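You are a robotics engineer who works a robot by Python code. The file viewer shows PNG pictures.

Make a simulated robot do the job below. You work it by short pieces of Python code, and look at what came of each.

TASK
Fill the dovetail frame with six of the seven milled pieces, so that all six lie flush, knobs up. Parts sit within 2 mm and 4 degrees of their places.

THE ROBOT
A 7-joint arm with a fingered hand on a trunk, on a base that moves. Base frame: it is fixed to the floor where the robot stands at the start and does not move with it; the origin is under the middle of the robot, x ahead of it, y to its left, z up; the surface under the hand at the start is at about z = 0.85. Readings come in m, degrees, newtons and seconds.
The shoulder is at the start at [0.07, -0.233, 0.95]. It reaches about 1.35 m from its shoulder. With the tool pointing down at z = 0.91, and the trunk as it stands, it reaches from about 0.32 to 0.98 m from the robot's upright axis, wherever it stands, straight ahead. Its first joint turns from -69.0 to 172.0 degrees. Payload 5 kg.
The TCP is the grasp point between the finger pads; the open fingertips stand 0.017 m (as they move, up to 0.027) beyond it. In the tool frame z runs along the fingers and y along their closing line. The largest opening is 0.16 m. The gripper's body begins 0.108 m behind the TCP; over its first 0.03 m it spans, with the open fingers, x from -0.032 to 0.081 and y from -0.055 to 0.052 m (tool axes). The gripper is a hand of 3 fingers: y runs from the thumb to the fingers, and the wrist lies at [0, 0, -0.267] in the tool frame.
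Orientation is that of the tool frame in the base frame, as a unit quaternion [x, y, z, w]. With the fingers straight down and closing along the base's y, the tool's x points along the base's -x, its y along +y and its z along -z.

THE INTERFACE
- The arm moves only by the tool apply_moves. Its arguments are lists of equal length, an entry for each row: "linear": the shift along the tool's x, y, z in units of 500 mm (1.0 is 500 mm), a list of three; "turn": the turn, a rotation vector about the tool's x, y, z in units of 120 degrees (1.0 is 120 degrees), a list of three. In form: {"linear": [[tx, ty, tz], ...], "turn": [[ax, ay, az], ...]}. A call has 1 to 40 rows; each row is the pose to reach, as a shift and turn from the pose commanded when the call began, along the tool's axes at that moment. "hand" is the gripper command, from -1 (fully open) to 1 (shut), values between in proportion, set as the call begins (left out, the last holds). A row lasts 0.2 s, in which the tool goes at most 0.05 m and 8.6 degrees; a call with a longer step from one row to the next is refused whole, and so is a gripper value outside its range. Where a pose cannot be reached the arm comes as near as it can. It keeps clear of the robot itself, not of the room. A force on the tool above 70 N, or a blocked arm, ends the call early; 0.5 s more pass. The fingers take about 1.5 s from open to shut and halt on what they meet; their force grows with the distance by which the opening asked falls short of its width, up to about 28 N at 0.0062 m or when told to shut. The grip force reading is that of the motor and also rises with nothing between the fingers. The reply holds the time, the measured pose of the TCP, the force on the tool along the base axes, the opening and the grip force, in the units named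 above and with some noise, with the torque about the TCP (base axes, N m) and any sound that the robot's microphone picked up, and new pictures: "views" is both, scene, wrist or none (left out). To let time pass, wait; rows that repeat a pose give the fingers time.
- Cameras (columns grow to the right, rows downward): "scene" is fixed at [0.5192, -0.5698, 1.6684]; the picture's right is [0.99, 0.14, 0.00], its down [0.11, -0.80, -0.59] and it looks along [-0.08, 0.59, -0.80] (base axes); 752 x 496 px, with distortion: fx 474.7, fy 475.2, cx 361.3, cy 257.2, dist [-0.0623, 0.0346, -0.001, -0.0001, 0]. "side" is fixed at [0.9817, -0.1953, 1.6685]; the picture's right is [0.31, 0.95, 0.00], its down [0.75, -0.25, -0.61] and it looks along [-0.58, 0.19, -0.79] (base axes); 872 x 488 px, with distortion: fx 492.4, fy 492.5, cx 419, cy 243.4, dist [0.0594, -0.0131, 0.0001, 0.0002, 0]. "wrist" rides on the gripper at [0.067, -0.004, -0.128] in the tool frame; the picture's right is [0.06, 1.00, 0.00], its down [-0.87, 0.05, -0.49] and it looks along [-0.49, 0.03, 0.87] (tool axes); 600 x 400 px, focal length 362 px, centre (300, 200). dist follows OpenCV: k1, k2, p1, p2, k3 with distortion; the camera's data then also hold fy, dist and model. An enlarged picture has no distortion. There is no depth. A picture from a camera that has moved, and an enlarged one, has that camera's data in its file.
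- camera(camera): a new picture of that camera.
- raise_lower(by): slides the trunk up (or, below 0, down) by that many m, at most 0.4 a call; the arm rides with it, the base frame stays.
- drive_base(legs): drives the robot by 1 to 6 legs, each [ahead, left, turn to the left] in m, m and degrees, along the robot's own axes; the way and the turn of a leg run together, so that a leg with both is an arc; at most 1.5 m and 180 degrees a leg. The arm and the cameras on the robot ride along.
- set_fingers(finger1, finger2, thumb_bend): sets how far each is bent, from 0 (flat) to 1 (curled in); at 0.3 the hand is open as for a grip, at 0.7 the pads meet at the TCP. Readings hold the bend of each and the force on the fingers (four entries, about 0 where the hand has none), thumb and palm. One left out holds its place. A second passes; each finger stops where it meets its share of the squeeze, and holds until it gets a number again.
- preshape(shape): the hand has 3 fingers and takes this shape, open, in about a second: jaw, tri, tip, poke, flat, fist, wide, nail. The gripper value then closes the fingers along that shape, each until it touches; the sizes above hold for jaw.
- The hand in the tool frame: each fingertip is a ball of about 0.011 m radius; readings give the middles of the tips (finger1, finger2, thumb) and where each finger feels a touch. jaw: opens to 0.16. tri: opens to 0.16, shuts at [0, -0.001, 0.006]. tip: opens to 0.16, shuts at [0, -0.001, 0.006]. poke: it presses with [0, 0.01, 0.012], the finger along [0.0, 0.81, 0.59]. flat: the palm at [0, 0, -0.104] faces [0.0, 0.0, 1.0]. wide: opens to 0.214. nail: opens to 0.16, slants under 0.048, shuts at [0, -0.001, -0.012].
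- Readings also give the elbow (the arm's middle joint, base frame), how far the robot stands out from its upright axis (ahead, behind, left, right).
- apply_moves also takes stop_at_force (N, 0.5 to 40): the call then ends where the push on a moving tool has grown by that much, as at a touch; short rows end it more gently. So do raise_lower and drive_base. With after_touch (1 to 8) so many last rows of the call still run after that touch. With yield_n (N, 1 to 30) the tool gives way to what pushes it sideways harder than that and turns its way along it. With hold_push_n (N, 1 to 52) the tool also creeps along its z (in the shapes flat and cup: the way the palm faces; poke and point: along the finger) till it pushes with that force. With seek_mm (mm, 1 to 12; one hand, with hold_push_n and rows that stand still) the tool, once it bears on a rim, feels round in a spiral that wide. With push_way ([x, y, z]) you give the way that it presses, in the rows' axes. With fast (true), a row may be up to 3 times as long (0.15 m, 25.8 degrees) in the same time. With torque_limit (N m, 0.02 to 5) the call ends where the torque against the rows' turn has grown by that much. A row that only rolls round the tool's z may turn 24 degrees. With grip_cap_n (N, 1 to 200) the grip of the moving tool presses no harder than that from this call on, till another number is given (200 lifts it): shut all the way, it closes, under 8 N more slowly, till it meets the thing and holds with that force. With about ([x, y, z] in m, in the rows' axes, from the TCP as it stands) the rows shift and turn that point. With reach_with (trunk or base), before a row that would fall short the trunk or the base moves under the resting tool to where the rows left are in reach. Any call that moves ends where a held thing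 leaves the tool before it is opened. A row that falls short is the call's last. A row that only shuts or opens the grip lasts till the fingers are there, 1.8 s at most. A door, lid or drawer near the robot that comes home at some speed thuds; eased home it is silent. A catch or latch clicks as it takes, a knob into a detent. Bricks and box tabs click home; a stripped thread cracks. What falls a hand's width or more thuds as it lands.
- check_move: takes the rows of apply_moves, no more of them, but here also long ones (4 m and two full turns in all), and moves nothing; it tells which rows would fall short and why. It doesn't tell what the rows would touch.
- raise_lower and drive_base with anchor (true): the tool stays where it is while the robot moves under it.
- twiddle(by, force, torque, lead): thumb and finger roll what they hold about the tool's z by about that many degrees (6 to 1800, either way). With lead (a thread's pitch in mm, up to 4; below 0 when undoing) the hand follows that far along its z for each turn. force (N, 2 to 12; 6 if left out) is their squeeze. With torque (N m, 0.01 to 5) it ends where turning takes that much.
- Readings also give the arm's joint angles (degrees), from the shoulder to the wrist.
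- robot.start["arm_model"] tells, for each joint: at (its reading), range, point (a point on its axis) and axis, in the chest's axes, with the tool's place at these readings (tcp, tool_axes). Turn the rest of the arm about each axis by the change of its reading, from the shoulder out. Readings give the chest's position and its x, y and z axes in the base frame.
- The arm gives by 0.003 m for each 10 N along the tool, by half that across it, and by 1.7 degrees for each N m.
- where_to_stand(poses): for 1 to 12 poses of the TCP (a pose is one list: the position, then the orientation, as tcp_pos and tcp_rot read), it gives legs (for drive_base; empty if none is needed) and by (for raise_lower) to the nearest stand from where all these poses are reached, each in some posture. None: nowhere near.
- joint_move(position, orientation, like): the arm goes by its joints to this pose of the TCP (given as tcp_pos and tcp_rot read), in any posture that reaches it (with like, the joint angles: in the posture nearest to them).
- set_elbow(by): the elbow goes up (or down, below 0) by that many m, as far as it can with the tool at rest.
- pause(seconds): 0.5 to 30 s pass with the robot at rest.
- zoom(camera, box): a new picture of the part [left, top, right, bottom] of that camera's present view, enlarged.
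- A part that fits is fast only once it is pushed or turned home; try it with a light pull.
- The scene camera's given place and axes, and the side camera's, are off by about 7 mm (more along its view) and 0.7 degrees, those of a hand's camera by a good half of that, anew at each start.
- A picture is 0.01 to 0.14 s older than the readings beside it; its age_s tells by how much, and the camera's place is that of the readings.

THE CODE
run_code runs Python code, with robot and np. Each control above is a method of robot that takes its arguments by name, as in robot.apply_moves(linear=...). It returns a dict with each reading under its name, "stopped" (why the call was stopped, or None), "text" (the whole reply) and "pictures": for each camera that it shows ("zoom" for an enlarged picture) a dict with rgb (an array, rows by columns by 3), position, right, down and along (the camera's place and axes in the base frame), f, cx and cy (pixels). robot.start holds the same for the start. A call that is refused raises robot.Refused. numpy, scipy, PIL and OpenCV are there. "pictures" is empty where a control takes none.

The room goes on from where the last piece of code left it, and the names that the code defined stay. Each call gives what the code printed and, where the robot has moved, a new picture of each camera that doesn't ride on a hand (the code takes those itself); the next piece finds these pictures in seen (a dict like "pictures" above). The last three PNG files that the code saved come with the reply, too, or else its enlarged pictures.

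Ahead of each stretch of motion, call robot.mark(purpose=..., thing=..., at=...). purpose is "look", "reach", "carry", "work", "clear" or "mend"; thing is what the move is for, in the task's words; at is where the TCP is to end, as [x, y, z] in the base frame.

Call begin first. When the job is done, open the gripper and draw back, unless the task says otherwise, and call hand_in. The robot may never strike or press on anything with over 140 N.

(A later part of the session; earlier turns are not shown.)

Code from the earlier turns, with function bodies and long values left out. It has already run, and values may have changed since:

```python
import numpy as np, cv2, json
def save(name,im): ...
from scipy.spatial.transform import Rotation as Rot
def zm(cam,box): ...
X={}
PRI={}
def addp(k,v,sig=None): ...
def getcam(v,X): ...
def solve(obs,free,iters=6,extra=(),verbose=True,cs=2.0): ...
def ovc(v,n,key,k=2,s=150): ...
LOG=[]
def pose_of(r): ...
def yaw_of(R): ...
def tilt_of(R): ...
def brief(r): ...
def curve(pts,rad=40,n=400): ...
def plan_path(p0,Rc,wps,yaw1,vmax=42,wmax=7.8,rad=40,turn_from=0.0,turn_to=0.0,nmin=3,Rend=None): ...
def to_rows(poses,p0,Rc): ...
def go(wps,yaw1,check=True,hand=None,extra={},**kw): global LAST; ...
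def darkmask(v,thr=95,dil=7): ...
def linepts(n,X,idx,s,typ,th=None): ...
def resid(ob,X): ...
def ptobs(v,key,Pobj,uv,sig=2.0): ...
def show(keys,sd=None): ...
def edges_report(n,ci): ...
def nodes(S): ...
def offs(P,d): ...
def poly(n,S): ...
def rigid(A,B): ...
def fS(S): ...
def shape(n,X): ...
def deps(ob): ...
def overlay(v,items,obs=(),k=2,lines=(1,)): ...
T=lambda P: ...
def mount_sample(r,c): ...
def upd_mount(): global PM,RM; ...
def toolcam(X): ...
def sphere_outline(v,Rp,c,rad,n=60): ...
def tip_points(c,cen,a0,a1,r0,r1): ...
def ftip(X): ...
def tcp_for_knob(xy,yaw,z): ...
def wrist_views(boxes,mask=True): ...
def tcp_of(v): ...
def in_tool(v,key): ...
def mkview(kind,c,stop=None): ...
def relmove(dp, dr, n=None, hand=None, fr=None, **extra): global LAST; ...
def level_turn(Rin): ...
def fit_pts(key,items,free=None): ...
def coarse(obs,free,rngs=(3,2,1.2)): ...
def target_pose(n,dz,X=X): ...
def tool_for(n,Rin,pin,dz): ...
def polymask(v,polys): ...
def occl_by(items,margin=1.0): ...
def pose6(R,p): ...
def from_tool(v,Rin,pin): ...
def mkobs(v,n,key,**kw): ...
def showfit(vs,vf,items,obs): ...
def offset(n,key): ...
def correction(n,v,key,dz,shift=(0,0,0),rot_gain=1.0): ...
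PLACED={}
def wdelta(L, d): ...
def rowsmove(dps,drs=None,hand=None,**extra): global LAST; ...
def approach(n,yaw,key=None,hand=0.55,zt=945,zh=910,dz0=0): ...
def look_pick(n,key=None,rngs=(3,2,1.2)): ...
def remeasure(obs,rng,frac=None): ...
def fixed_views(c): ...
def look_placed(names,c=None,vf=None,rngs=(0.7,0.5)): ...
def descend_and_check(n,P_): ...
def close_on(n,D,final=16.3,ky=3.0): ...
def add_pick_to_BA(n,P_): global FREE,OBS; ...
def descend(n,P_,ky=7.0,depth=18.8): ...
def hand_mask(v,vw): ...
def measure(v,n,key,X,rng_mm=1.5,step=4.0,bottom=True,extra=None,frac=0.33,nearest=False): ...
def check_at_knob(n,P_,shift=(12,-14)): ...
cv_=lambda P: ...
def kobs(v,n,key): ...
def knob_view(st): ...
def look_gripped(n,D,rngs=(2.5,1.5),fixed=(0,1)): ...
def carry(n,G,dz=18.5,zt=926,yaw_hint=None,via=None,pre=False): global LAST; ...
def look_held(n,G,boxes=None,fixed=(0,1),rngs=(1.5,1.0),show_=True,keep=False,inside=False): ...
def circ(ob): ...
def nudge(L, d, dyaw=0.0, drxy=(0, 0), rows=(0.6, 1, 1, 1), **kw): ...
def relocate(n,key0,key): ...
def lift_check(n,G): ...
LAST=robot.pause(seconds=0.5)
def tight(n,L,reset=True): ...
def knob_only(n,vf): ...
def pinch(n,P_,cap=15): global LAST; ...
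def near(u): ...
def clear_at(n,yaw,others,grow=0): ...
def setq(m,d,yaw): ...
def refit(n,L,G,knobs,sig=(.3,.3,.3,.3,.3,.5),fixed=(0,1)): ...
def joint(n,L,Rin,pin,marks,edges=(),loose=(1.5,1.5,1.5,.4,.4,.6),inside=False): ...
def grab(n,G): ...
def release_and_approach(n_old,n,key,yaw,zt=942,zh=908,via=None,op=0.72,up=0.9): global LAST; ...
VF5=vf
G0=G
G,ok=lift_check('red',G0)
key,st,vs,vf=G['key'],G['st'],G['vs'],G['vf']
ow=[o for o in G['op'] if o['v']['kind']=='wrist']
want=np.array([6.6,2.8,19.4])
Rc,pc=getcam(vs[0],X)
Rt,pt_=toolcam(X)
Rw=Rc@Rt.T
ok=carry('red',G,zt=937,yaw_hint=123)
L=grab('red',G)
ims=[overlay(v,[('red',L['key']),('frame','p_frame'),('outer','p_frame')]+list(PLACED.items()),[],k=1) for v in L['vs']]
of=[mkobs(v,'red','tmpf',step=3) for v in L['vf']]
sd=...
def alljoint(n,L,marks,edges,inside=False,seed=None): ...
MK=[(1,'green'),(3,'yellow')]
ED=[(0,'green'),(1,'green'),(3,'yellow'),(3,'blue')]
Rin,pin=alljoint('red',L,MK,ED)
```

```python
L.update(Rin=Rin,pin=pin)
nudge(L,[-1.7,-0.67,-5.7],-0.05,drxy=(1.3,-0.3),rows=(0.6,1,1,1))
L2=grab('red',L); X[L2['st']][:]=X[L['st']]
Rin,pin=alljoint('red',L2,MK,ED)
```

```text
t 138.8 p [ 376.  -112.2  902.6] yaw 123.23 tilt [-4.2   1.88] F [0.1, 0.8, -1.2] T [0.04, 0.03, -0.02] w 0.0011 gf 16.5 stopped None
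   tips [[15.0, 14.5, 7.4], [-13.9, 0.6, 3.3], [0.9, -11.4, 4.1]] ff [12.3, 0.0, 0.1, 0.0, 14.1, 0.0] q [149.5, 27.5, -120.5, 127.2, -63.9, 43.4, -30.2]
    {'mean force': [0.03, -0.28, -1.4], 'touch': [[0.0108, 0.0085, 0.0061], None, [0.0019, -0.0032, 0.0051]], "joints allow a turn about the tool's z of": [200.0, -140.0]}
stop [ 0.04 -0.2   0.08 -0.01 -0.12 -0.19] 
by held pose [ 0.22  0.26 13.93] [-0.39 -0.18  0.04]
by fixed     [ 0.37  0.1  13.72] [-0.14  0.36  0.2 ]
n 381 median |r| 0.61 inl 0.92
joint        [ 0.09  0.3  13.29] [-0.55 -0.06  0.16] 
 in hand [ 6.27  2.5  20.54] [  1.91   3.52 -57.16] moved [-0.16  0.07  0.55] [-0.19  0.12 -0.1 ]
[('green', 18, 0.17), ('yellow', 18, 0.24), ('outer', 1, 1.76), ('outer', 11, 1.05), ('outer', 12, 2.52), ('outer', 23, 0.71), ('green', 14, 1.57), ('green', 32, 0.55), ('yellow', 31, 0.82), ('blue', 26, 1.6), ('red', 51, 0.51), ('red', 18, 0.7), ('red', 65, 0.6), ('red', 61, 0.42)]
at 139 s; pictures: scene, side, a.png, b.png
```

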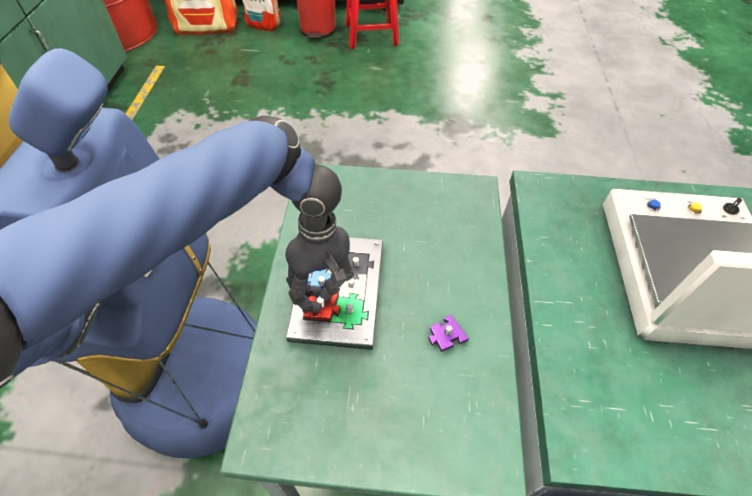

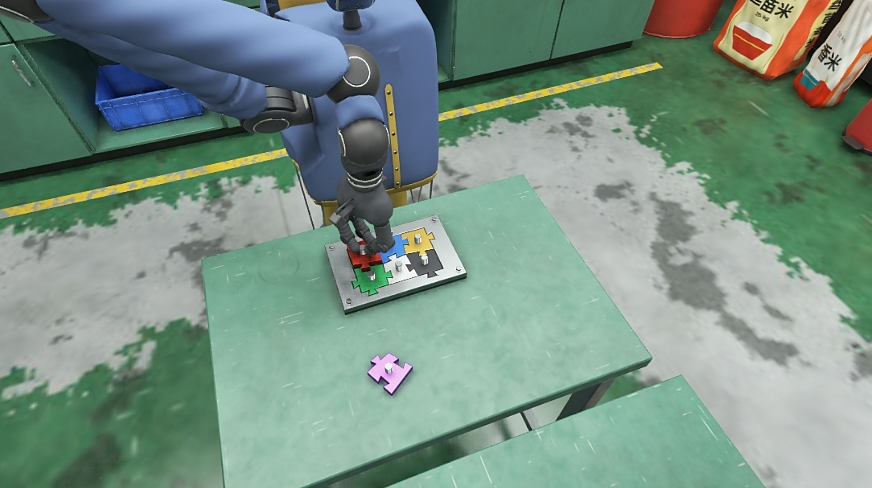

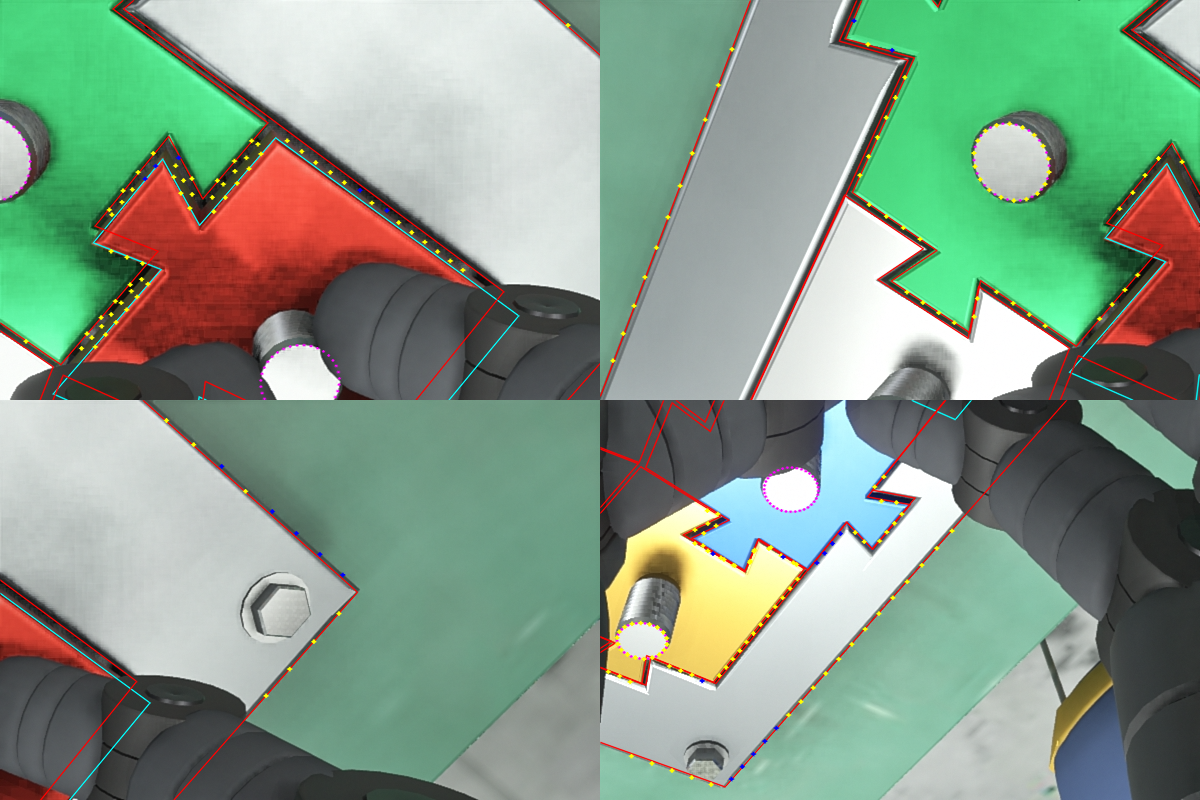

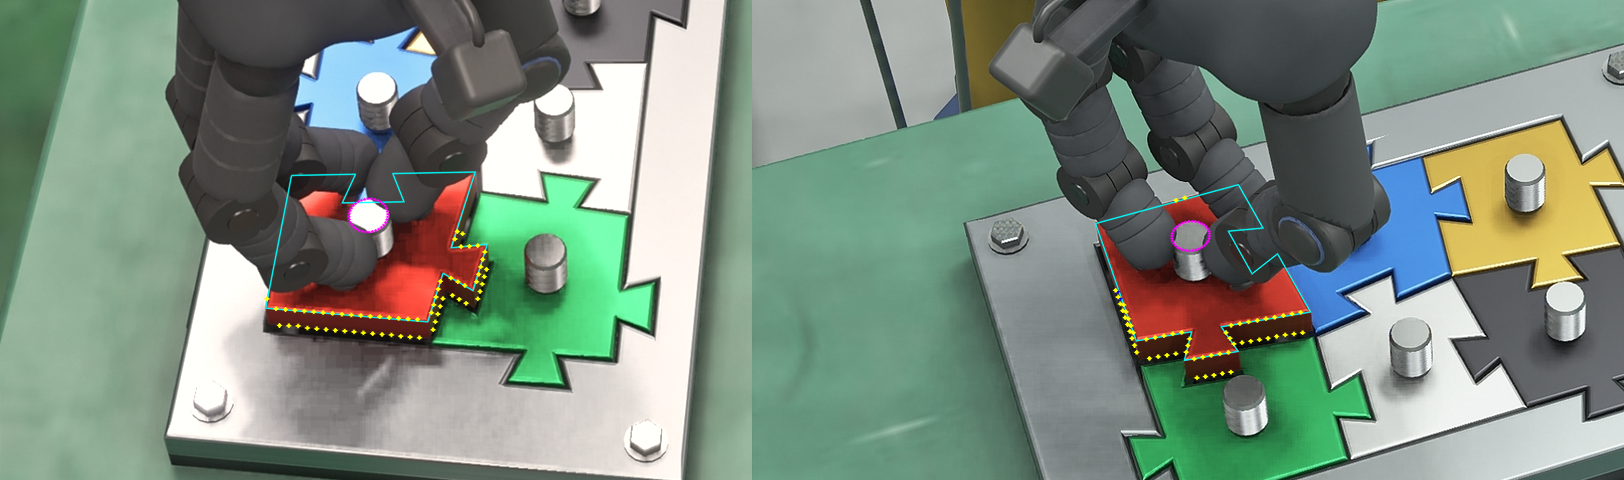

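```python
L=L2
rowsmove([wdelta(L,[-0.35,0.1,-z]) for z in (1.0,2.5,5,8,11,13.2,15.0)],stop_at_force=4.5)
L2=grab('red',L); X[L2['st']][:]=X[L['st']]
Rin,pin=alljoint('red',L2,MK,ED,inside=True)
```

```text
t 140.3 p [ 377.1 -111.   899.1] yaw 123.23 tilt [-4.2   1.88] F [0.0, 0.4, -1.4] T [0.03, 0.02, -0.01] w 0.001 gf 16.7 stopped stopped in row 5: the force on the tool changed by as much as was asked; the commanded pose now lies on the row's line, as far along as the tool got
   tips [[15.0, 14.5, 7.4], [-13.9, 0.6, 3.3], [-0.4, -12.4, 3.4]] ff [13.5, 0.1, 0.1, 0.0, 15.1, 0.0] q [149.0, 27.6, -120.4, 127.5, -63.8, 42.9, -29.8]
    {'touch': [[0.0112, 0.0078, 0.0058], None, [0.0032, -0.0042, 0.0056]], "joints allow a turn about the tool's z of": [200.0, -140.0], 'stopped in row 5': "the force on the tool changed by as much as was asked; the commanded pose now lies on the row's line, as far along as the tool got"}
stop [ 0.48  0.46  0.24  0.08 -0.04 -0.12] 
by held pose [-0.34  0.47  9.41] [-0.32 -0.15 -0.  ]
by fixed     [-0.02  0.27  9.48] [-1.81  0.65  0.66]
n 293 median |r| 0.85 inl 0.90
joint        [-0.19  0.44  9.24] [-1.21  0.45  0.39] 
 in hand [ 6.53  2.33 20.14] [  1.56   2.76 -57.21] moved [ 0.1  -0.1   0.15] [-0.93  0.48 -0.39]
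[('green', 18, 0.86), ('yellow', 18, 0.37), ('outer', 1, 3.96), ('outer', 9, 1.2), ('outer', 12, 2.53), ('outer', 21, 0.86), ('green', 15, 1.76), ('green', 34, 1.12), ('yellow', 31, 0.82), ('blue', 28, 1.85), ('red', 17, 0.68), ('red', 18, 0.39), ('red', 37, 0.57), ('red', 34, 0.7)]
at 140 s; pictures: scene, side, a.png, b.png
```

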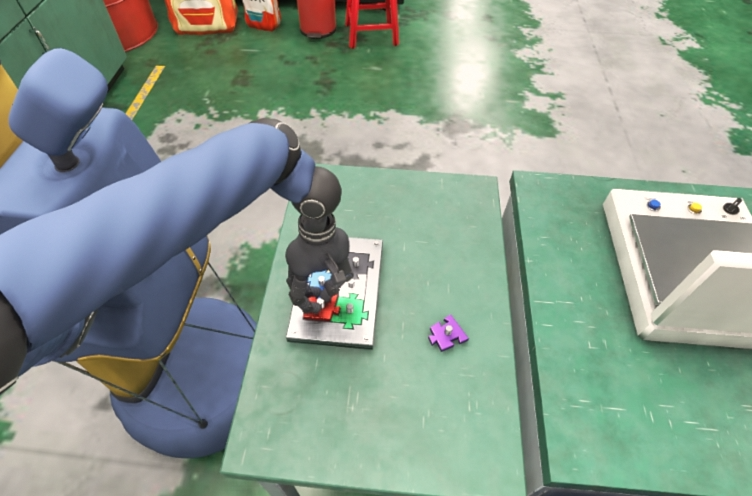

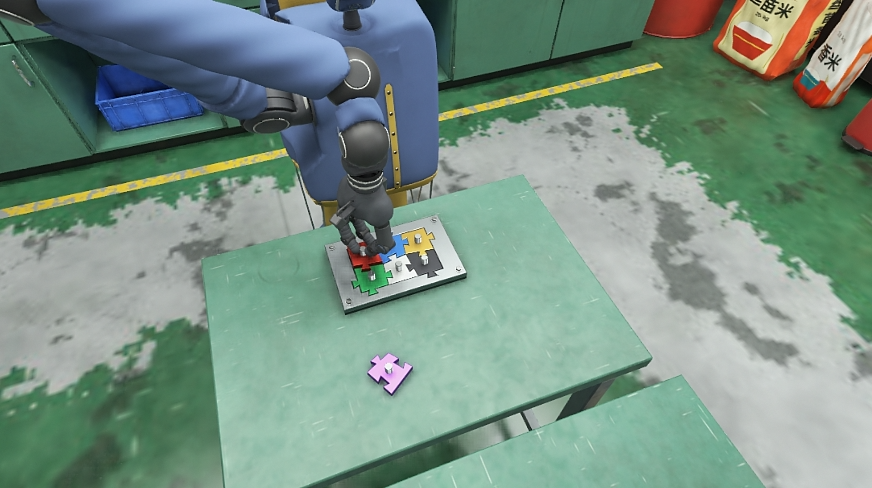

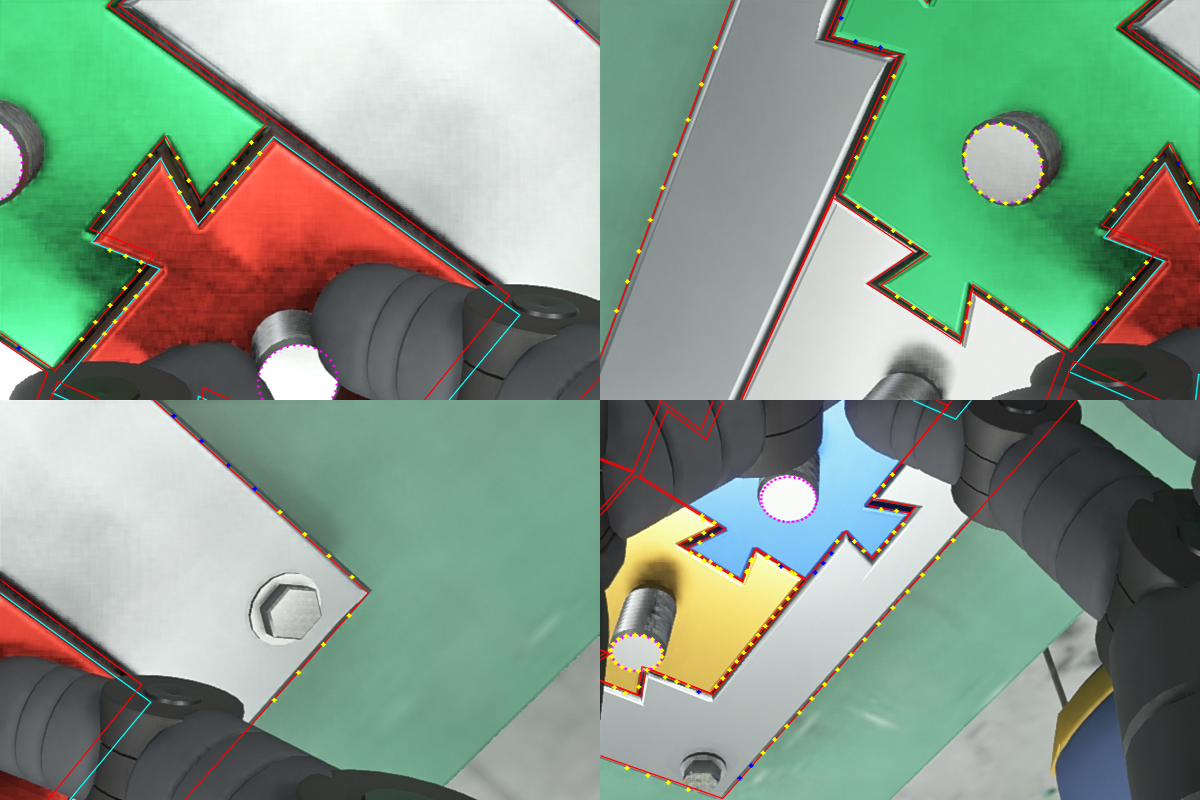

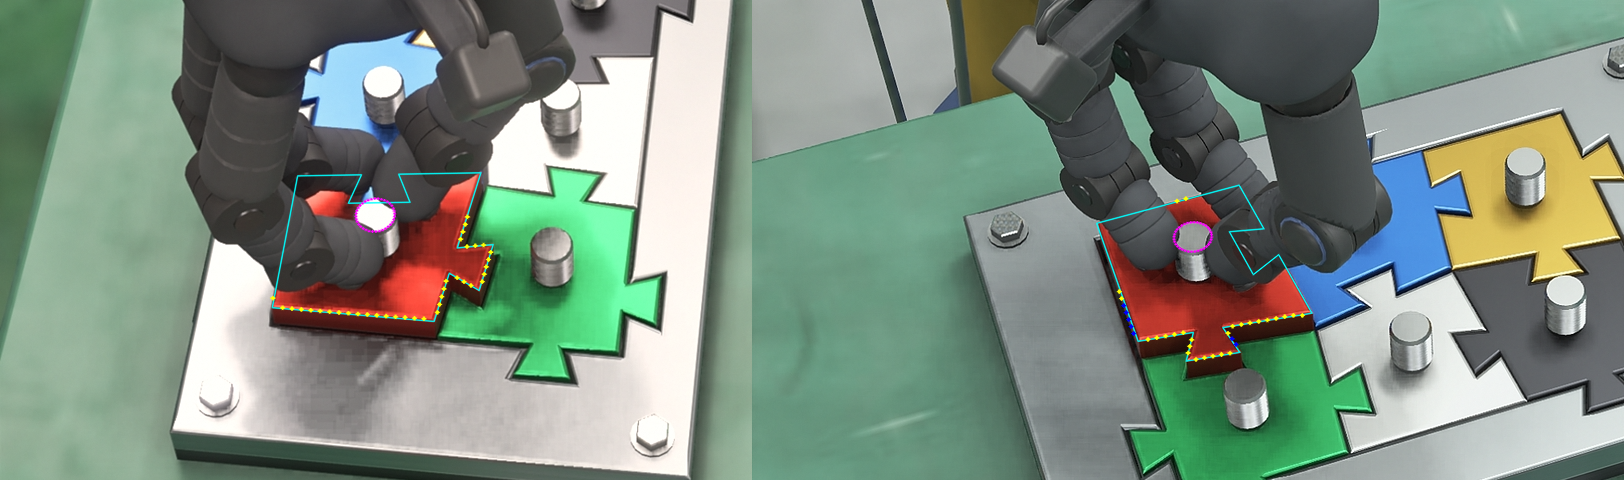

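```python
L=L2; L.update(Rin=Rin,pin=pin)
rowsmove([wdelta(L,[0,0,-z]) for z in (1.5,3.5,6,8,9.5,10.8)],stop_at_force=5.5)
L2=grab('red',L); X[L2['st']][:]=X[L['st']]
Rin,pin=alljoint('red',L2,MK[:1],ED,inside=True)
```

```text
t 141.9 p [ 375.9 -111.3  890.8] yaw 123.13 tilt [-4.04  1.93] F [1.3, 0.0, -0.6] T [0.02, 0.01, -0.04] w 0.001 gf 17.0 stopped stopped in row 6: the force on the tool changed by as much as was asked; the commanded pose now lies on the row's line, as far along as the tool got
   tips [[14.9, 14.7, 6.8], [-13.9, 0.6, 3.3], [0.1, -11.9, 4.9]] ff [13.4, 0.0, 0.0, 0.1, 15.9, 0.0] q [148.3, 27.7, -120.3, 128.1, -63.6, 41.9, -29.2]
    {'touch': [[0.0104, 0.0075, 0.0064], None, [0.0029, -0.005, 0.0044]], "joints allow a turn about the tool's z of": [200.0, -140.0], 'stopped in row 6': "the force on the tool changed by as much as was asked; the commanded pose now lies on the row's line, as far along as the tool got"}
stop [-0.47 -0.2  -0.2   0.44  0.13 -0.29] 
by held pose [-0.97  0.51  0.97] [-0.85  0.59  0.2 ]
by fixed     [1.68 0.6  1.66] [0.64 1.23 1.39]
n 244 median |r| 0.95 inl 0.82
joint        [ 1.91  2.1  -0.75] [ 1.38 -3.16 -0.8 ] 
 in hand [ 6.6  -1.06 21.64] [  1.49   7.11 -56.84] moved [ 0.07 -3.39  1.5 ] [ 4.33 -0.03  1.14]
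[('green', 18, 0.25), ('outer', 6, 1.58), ('outer', 11, 3.35), ('outer', 17, 0.37), ('green', 15, 0.96), ('green', 35, 1.21), ('yellow', 29, 1.07), ('blue', 30, 1.37), ('red', 14, 0.45), ('red', 18, 3.12), ('red', 34, 0.45), ('red', 17, 1.73)]
at 142 s; pictures: scene, side, a.png, b.png
```

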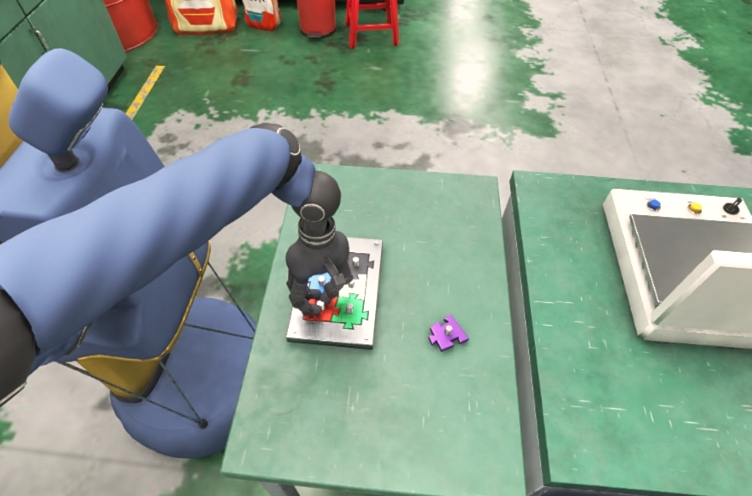

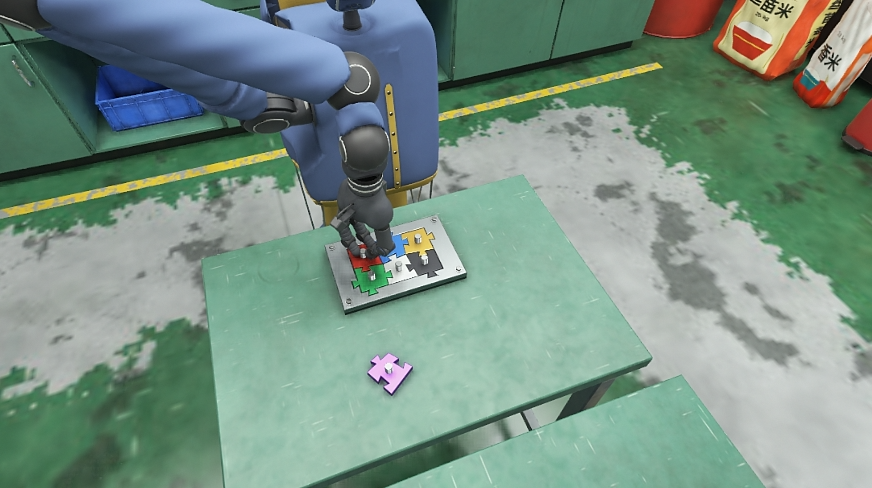

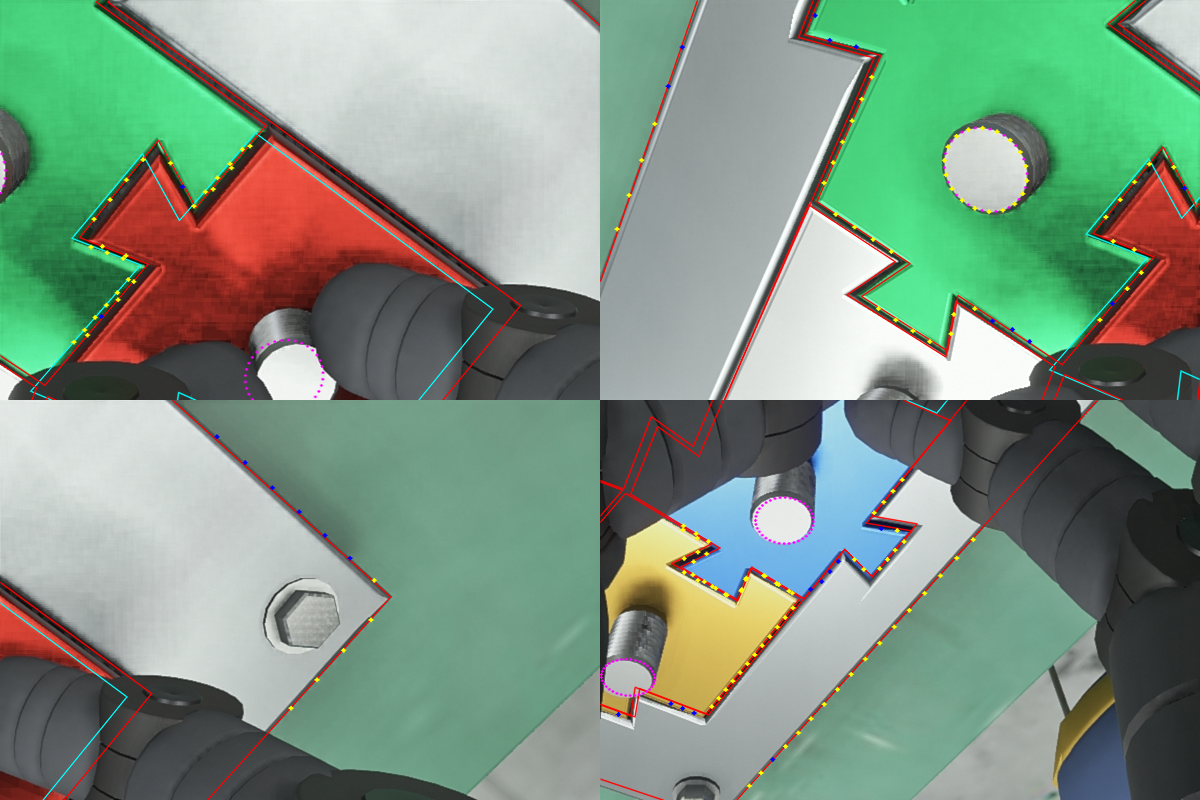

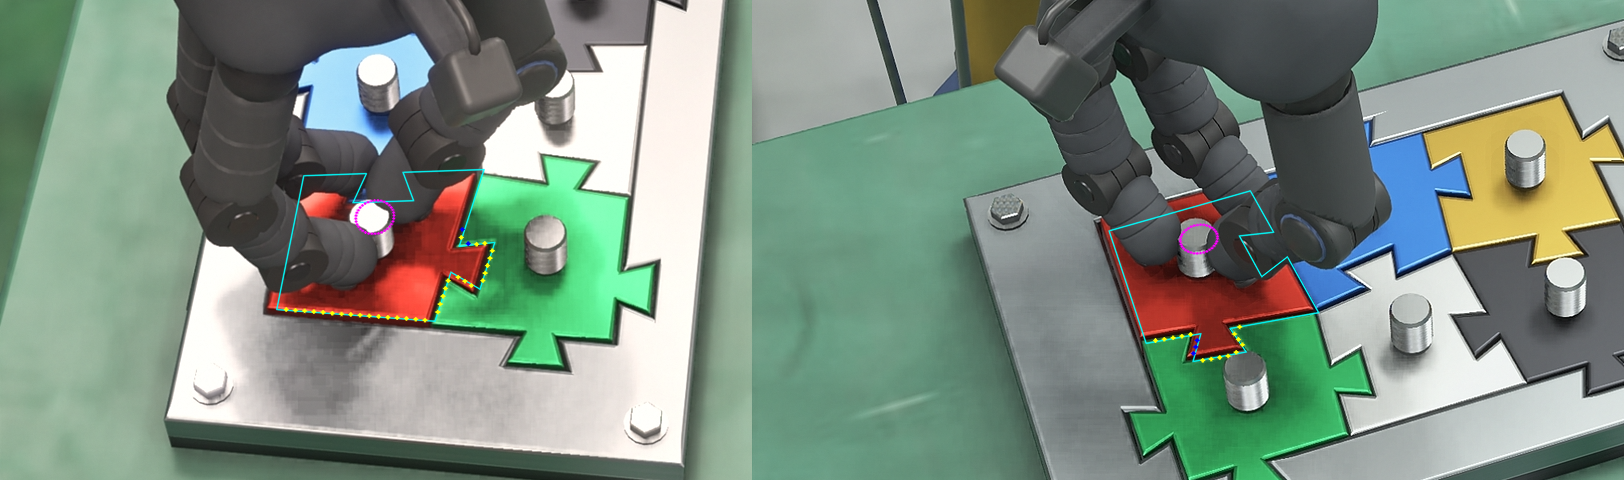

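```python
addp('q_red',pose6(*target_pose('red',0))[:4],[2,2,2,1]); PLACED['red']='q_red'
p0,Rc=pose_of(LAST)
end=np.array([320.,-190.,1000.])
robot.mark(purpose='clear',thing='red piece',at=(end/1000).tolist())
rowsmove([np.zeros(3)],hand=0.72)
assert LAST['gripper_width']>0.017
p0,Rc=pose_of(LAST); y0=yaw_of(Rc)
poses=plan_path(p0,Rc,[np.r_[p0[:2],965],end],y0-25,rad=35,turn_from=35,turn_to=0)
k=next(i for i,(p,R) in enumerate(poses) if p[2]>925)+1
lin,tr=to_rows(poses,p0,Rc); print(robot.check_move(linear=lin,turn=tr)['text'][:100],len(lin),k,[p.round(0) for p,R in poses])
LAST=robot.apply_moves(linear=lin[:k],turn=tr[:k]); LOG.append(LAST); brief(LAST)
assert not LAST['stopped']
p0,Rc=poses[k-1]
lin,tr=to_rows(poses[k:],p0,Rc)
LAST=robot.apply_moves(linear=lin,turn=tr,hand=-1); LOG.append(LAST); brief(LAST)
vf=fixed_views(X['p_frame'][:2].tolist()+[870])
for m in PLACED: knob_only(m,vf)
save('b.png',np.hstack([v['cam']['rgb'][:480] for v in vf]))
```

```text
t 143.2 p [ 373.7 -111.5  890.2] yaw 123.23 tilt [-4.2   1.88] F [-0.1, -0.2, 0.4] T [0.01, -0.01, -0.06] w 0.0221 gf 0.0 stopped None
   tips [[15.1, 21.6, 7.6], [-15.6, 21.4, 6.2], [-0.5, -24.2, 4.8]] ff [0.0, 0.1, 0.0, 0.0, 0.3, 0.1] q [148.3, 27.8, -120.2, 128.2, -63.6, 42.0, -29.2]
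    {'mean force': [0.78, -0.08, 0.26], 'touch': [None, None, [-0.0068, -0.0261, 0.0191]], "joints allow a turn about the tool's z of": [200.0, -140.0]}
every row is in reach
fingertips at the last pose, as now bent (base frame): [[0.302, -0.209, 0.994] 7 2 [array([ 374., -112.,  904.]), array([ 374., -112.,  932.]), array([ 368., -120.,  963.]), array([ 354., -141.,  978.]), array([ 338., -164.,  988.]), array([ 326., -181.,  996.]), array([ 320., -190., 1000.])]
t 144.1 p [ 375.  -113.9  929. ] yaw 122.61 tilt [-3.87  1.99] F [0.3, -0.2, 0.6] T [0.0, 0.01, -0.02] w 0.0222 gf 0.2 stopped None
   tips [[15.1, 21.6, 7.6], [-15.1, 21.1, 7.0], [0.1, -23.7, 5.1]] ff [0.0, 0.0, 0.1, 0.0, 0.1, 0.0] q [150.8, 28.0, -119.3, 125.9, -66.1, 46.0, -31.6]
    {"joints allow a turn about the tool's z of": [200.0, -140.0]}
t 145.6 p [ 322.  -188.2 1001.7] yaw 98.28 tilt [ 0.42 -0.21] F [-0.9, 0.4, -0.4] T [0.02, -0.01, 0.0] w 0.1597 gf 0.1 stopped None
   tips [[14.4, 89.3, 5.8], [-15.4, 91.9, 6.7], [-0.3, -91.4, 4.7]] ff [0.0, 0.1, 0.1, 0.0, 0.1, 0.0] q [160.4, 39.9, -118.7, 129.6, -72.6, 52.1, -14.4]
    {"joints allow a turn about the tool's z of": [180.0, -150.0]}
green knob-only offset [0.02 0.33 0.41] [18, 18] [np.float64(0.38), np.float64(0.36)]
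black knob-only offset [ 0.46 -0.13  0.39] [18, 18] [np.float64(0.32), np.float64(0.34)]
yellow knob-only offset [0.41 0.11 0.29] [18, 18] [np.float64(0.25), np.float64(0.31)]
white knob-only offset [0.69 0.32 0.41] [18, 18] [np.float64(0.46), np.float64(0.48)]
blue knob-only offset [-0.09  0.69  0.65] [18, 18] [np.float64(1.18), np.float64(0.19)]
red knob-only offset [-0.52  0.35  0.46] [18, 18] [np.float64(0.77), np.float64(0.39)]
at 146 s; pictures: scene, side, b.png
```

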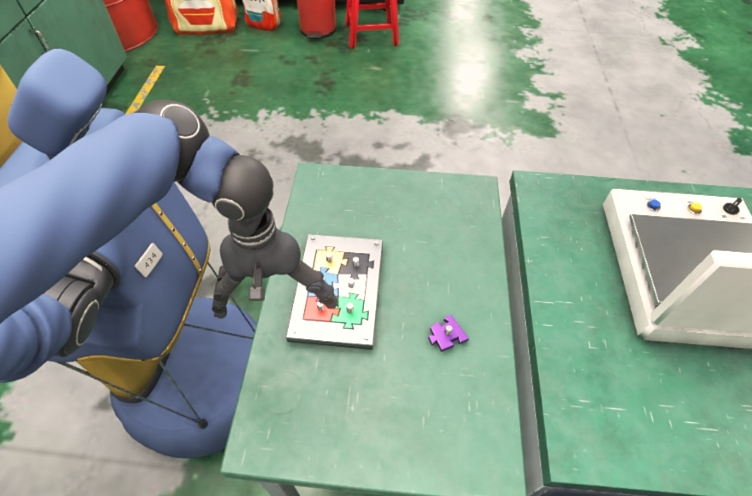

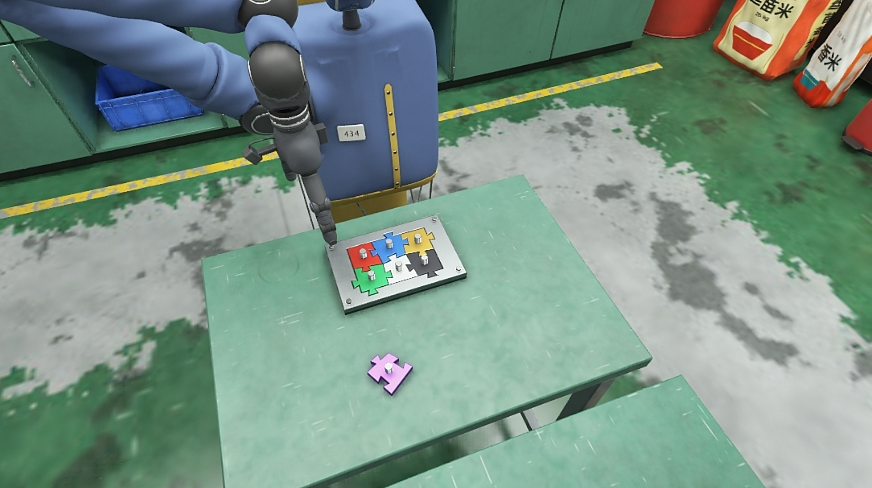

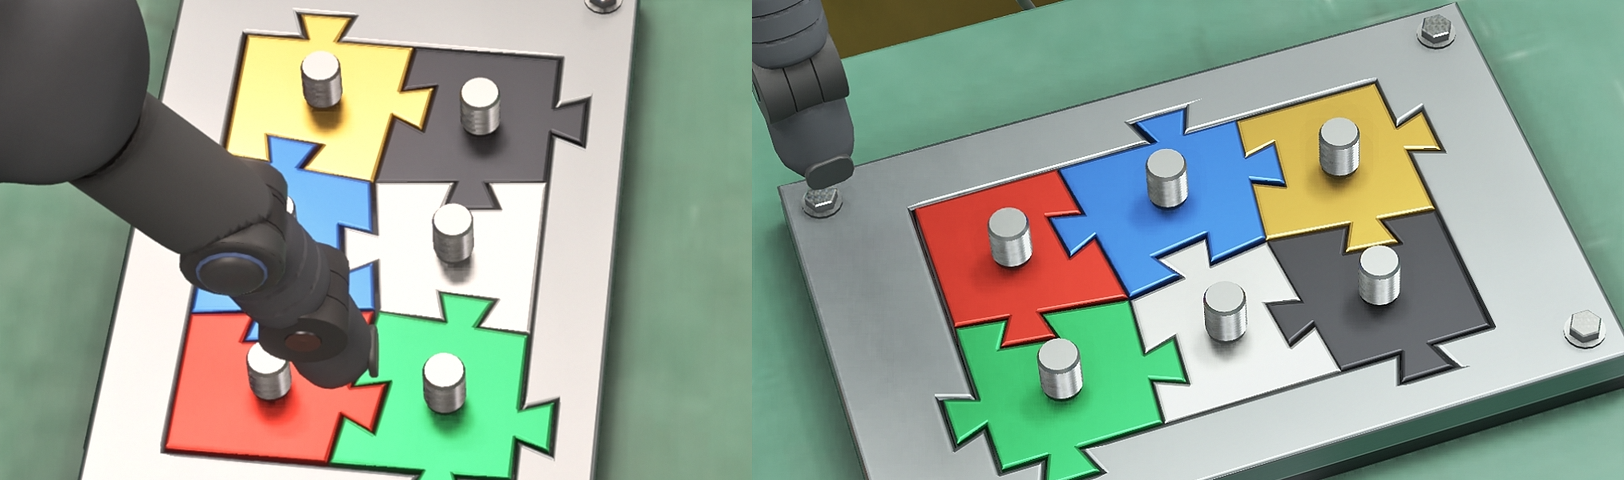

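```python
z1=zm('side',[335,222,415,300]); z2=zm('side',[380,215,460,293])
save('a.png',np.hstack([z1['rgb'],z2['rgb']]))
o=relocate('purple','p_purple','p_purple2')
save('b.png',overlay(vf[1],[('frame','p_frame')]+[(m,'q_'+m) for m in PLACED],[],k=2))
for m in PLACED:
    key='tq_'+m; addp(key,pose6(*target_pose(m,0.3))[:4],[1,1,2,0.02])
    oo=[mkobs(vf[1],m,key,step=3,bottom=False,nearest=True),kobs(vf[1],m,key)]
    remeasure(oo[1:],1.0); solve(oo[1:],[key],verbose=False)
    for rg in (0.5,0.4): remeasure(oo,rg,0.4); solve(oo,[key],verbose=False)
    print(m,offset(m,key))
```

```text
n 292 median |r| 0.40 inl 0.97
n 292 median |r| 0.41 inl 0.97
purple [ 624.57 -137.2     0.02] was [ 624.62 -137.19   -0.  ]
green (array([-0.19,  0.37,  0.3 ]), array([ 0.  ,  0.  , -0.33]))
black (array([-0.16,  0.02,  0.3 ]), array([ 0.  ,  0.  , -0.53]))
yellow (array([0.35, 0.23, 0.3 ]), array([ 0.  ,  0.  , -0.12]))
white (array([0.57, 0.53, 0.3 ]), array([ 0. ,  0. , -0.1]))
blue (array([-0.69,  0.74,  0.3 ]), array([ 0.  ,  0.  , -0.01]))
red (array([-0.74,  0.62,  0.3 ]), array([ 0.  ,  0.  , -0.04]))
at 146 s; pictures: a.png, c.png, b.png
```

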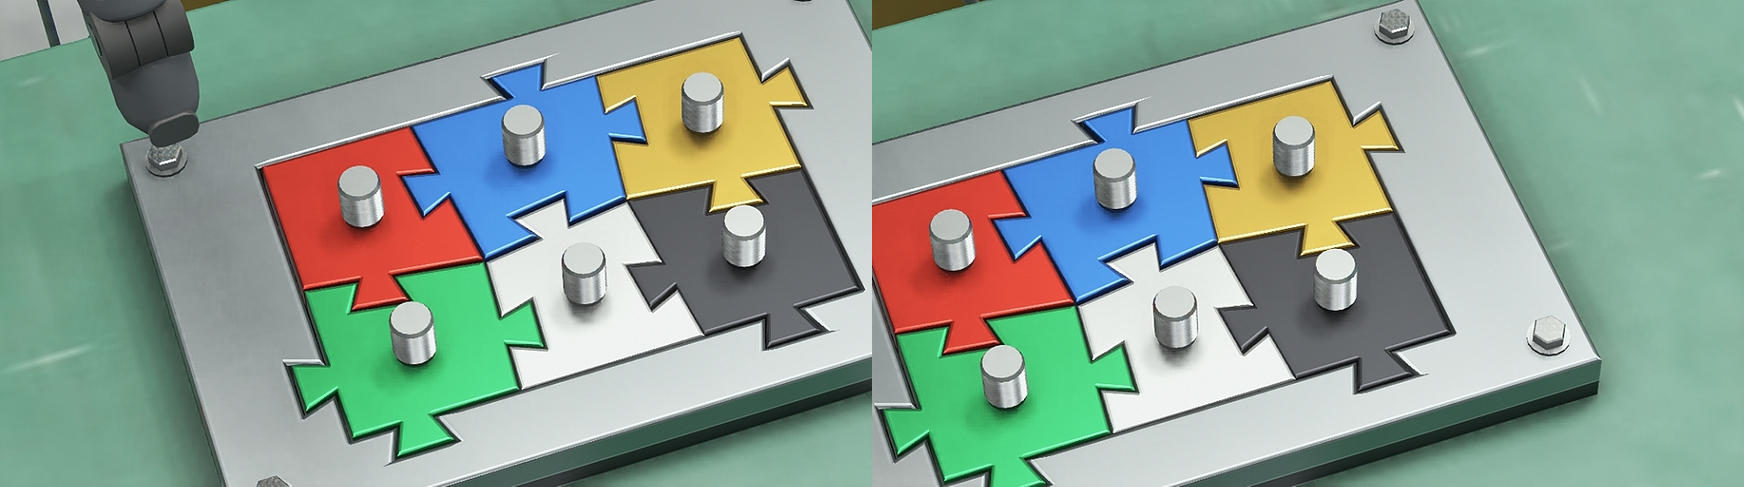

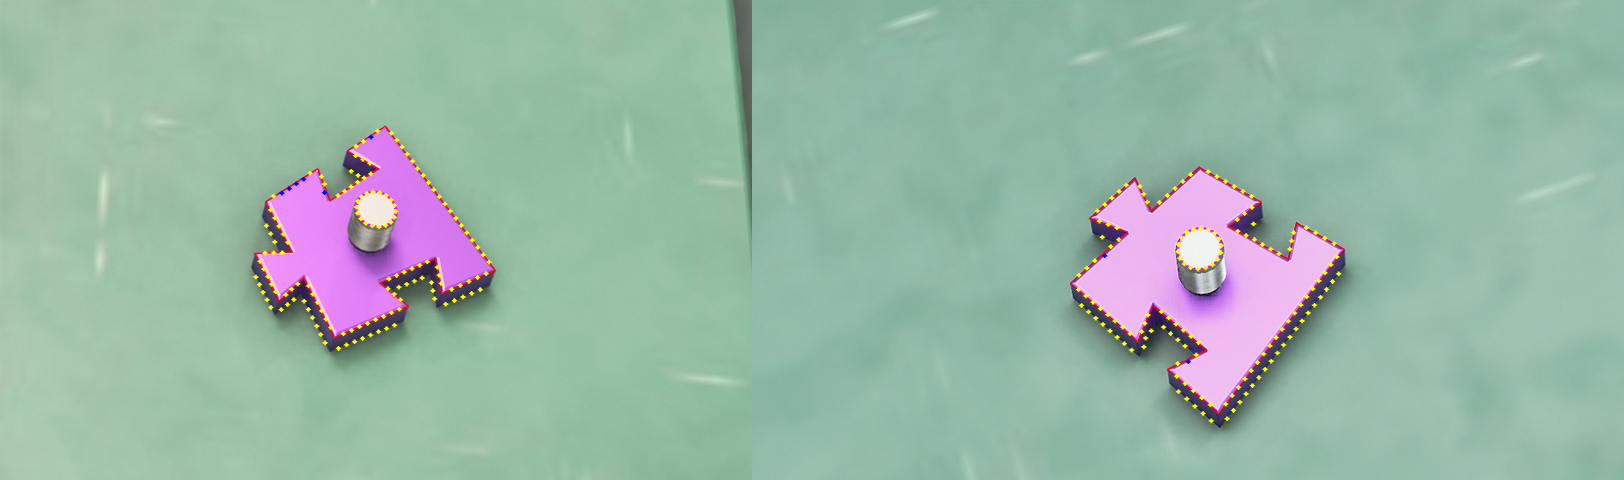

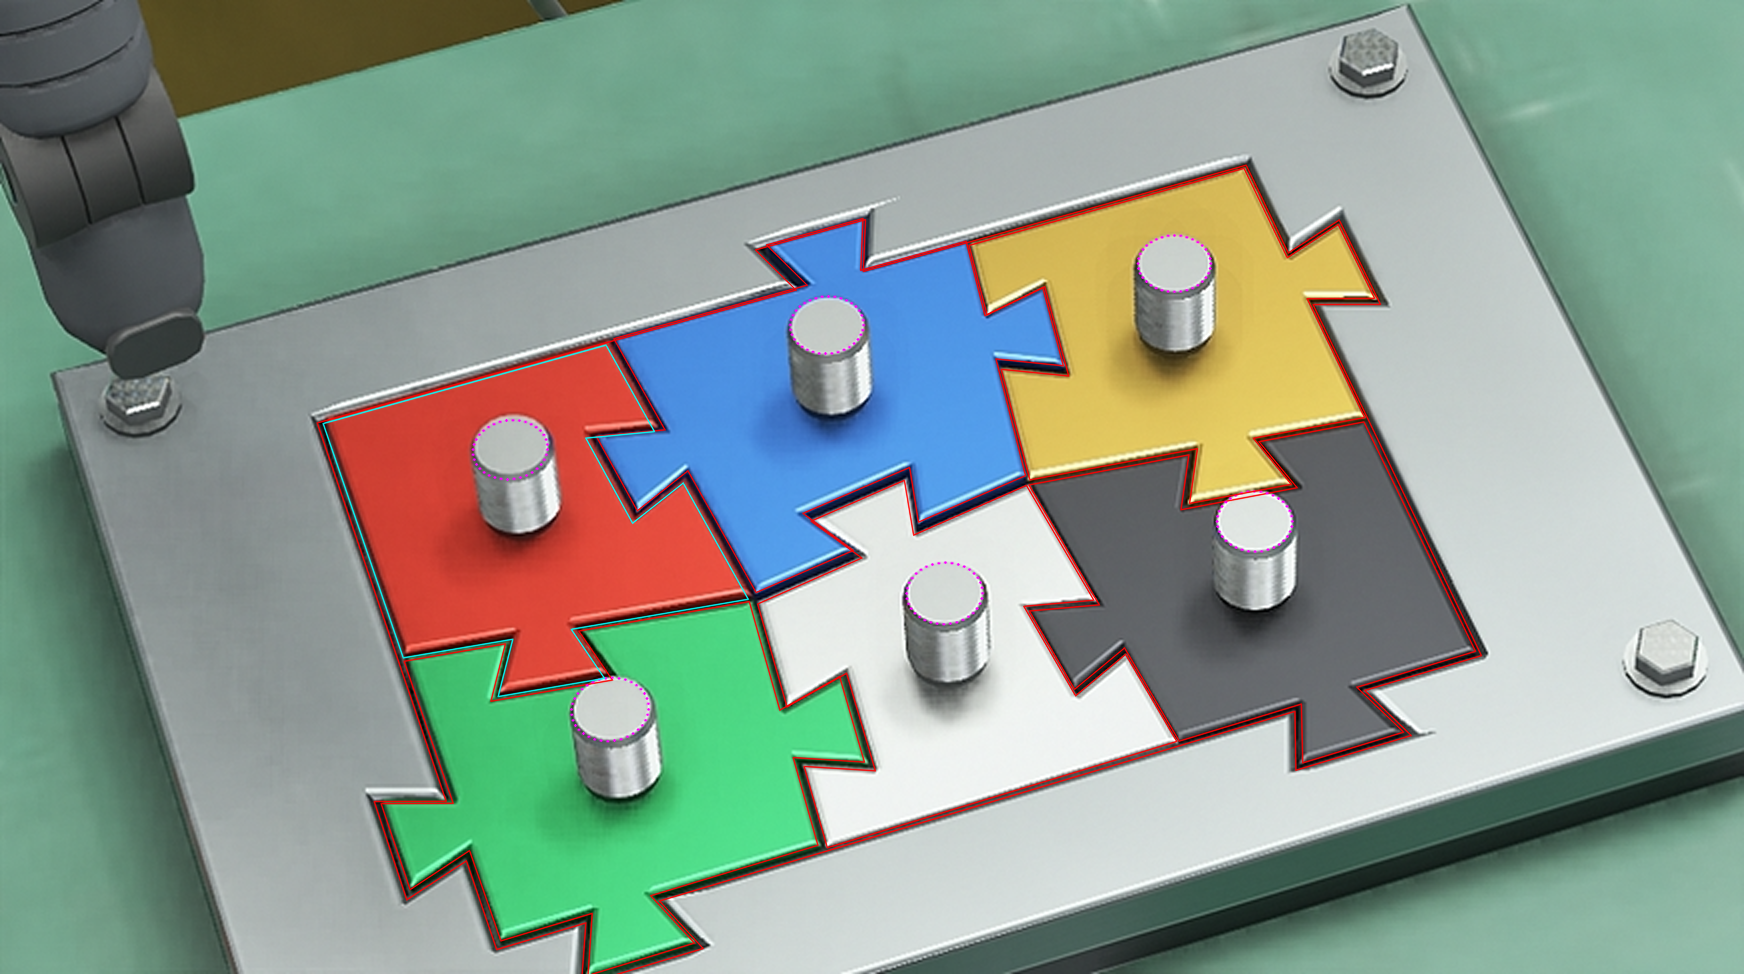

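Request:
hand_in()

```text
Handed in.
```

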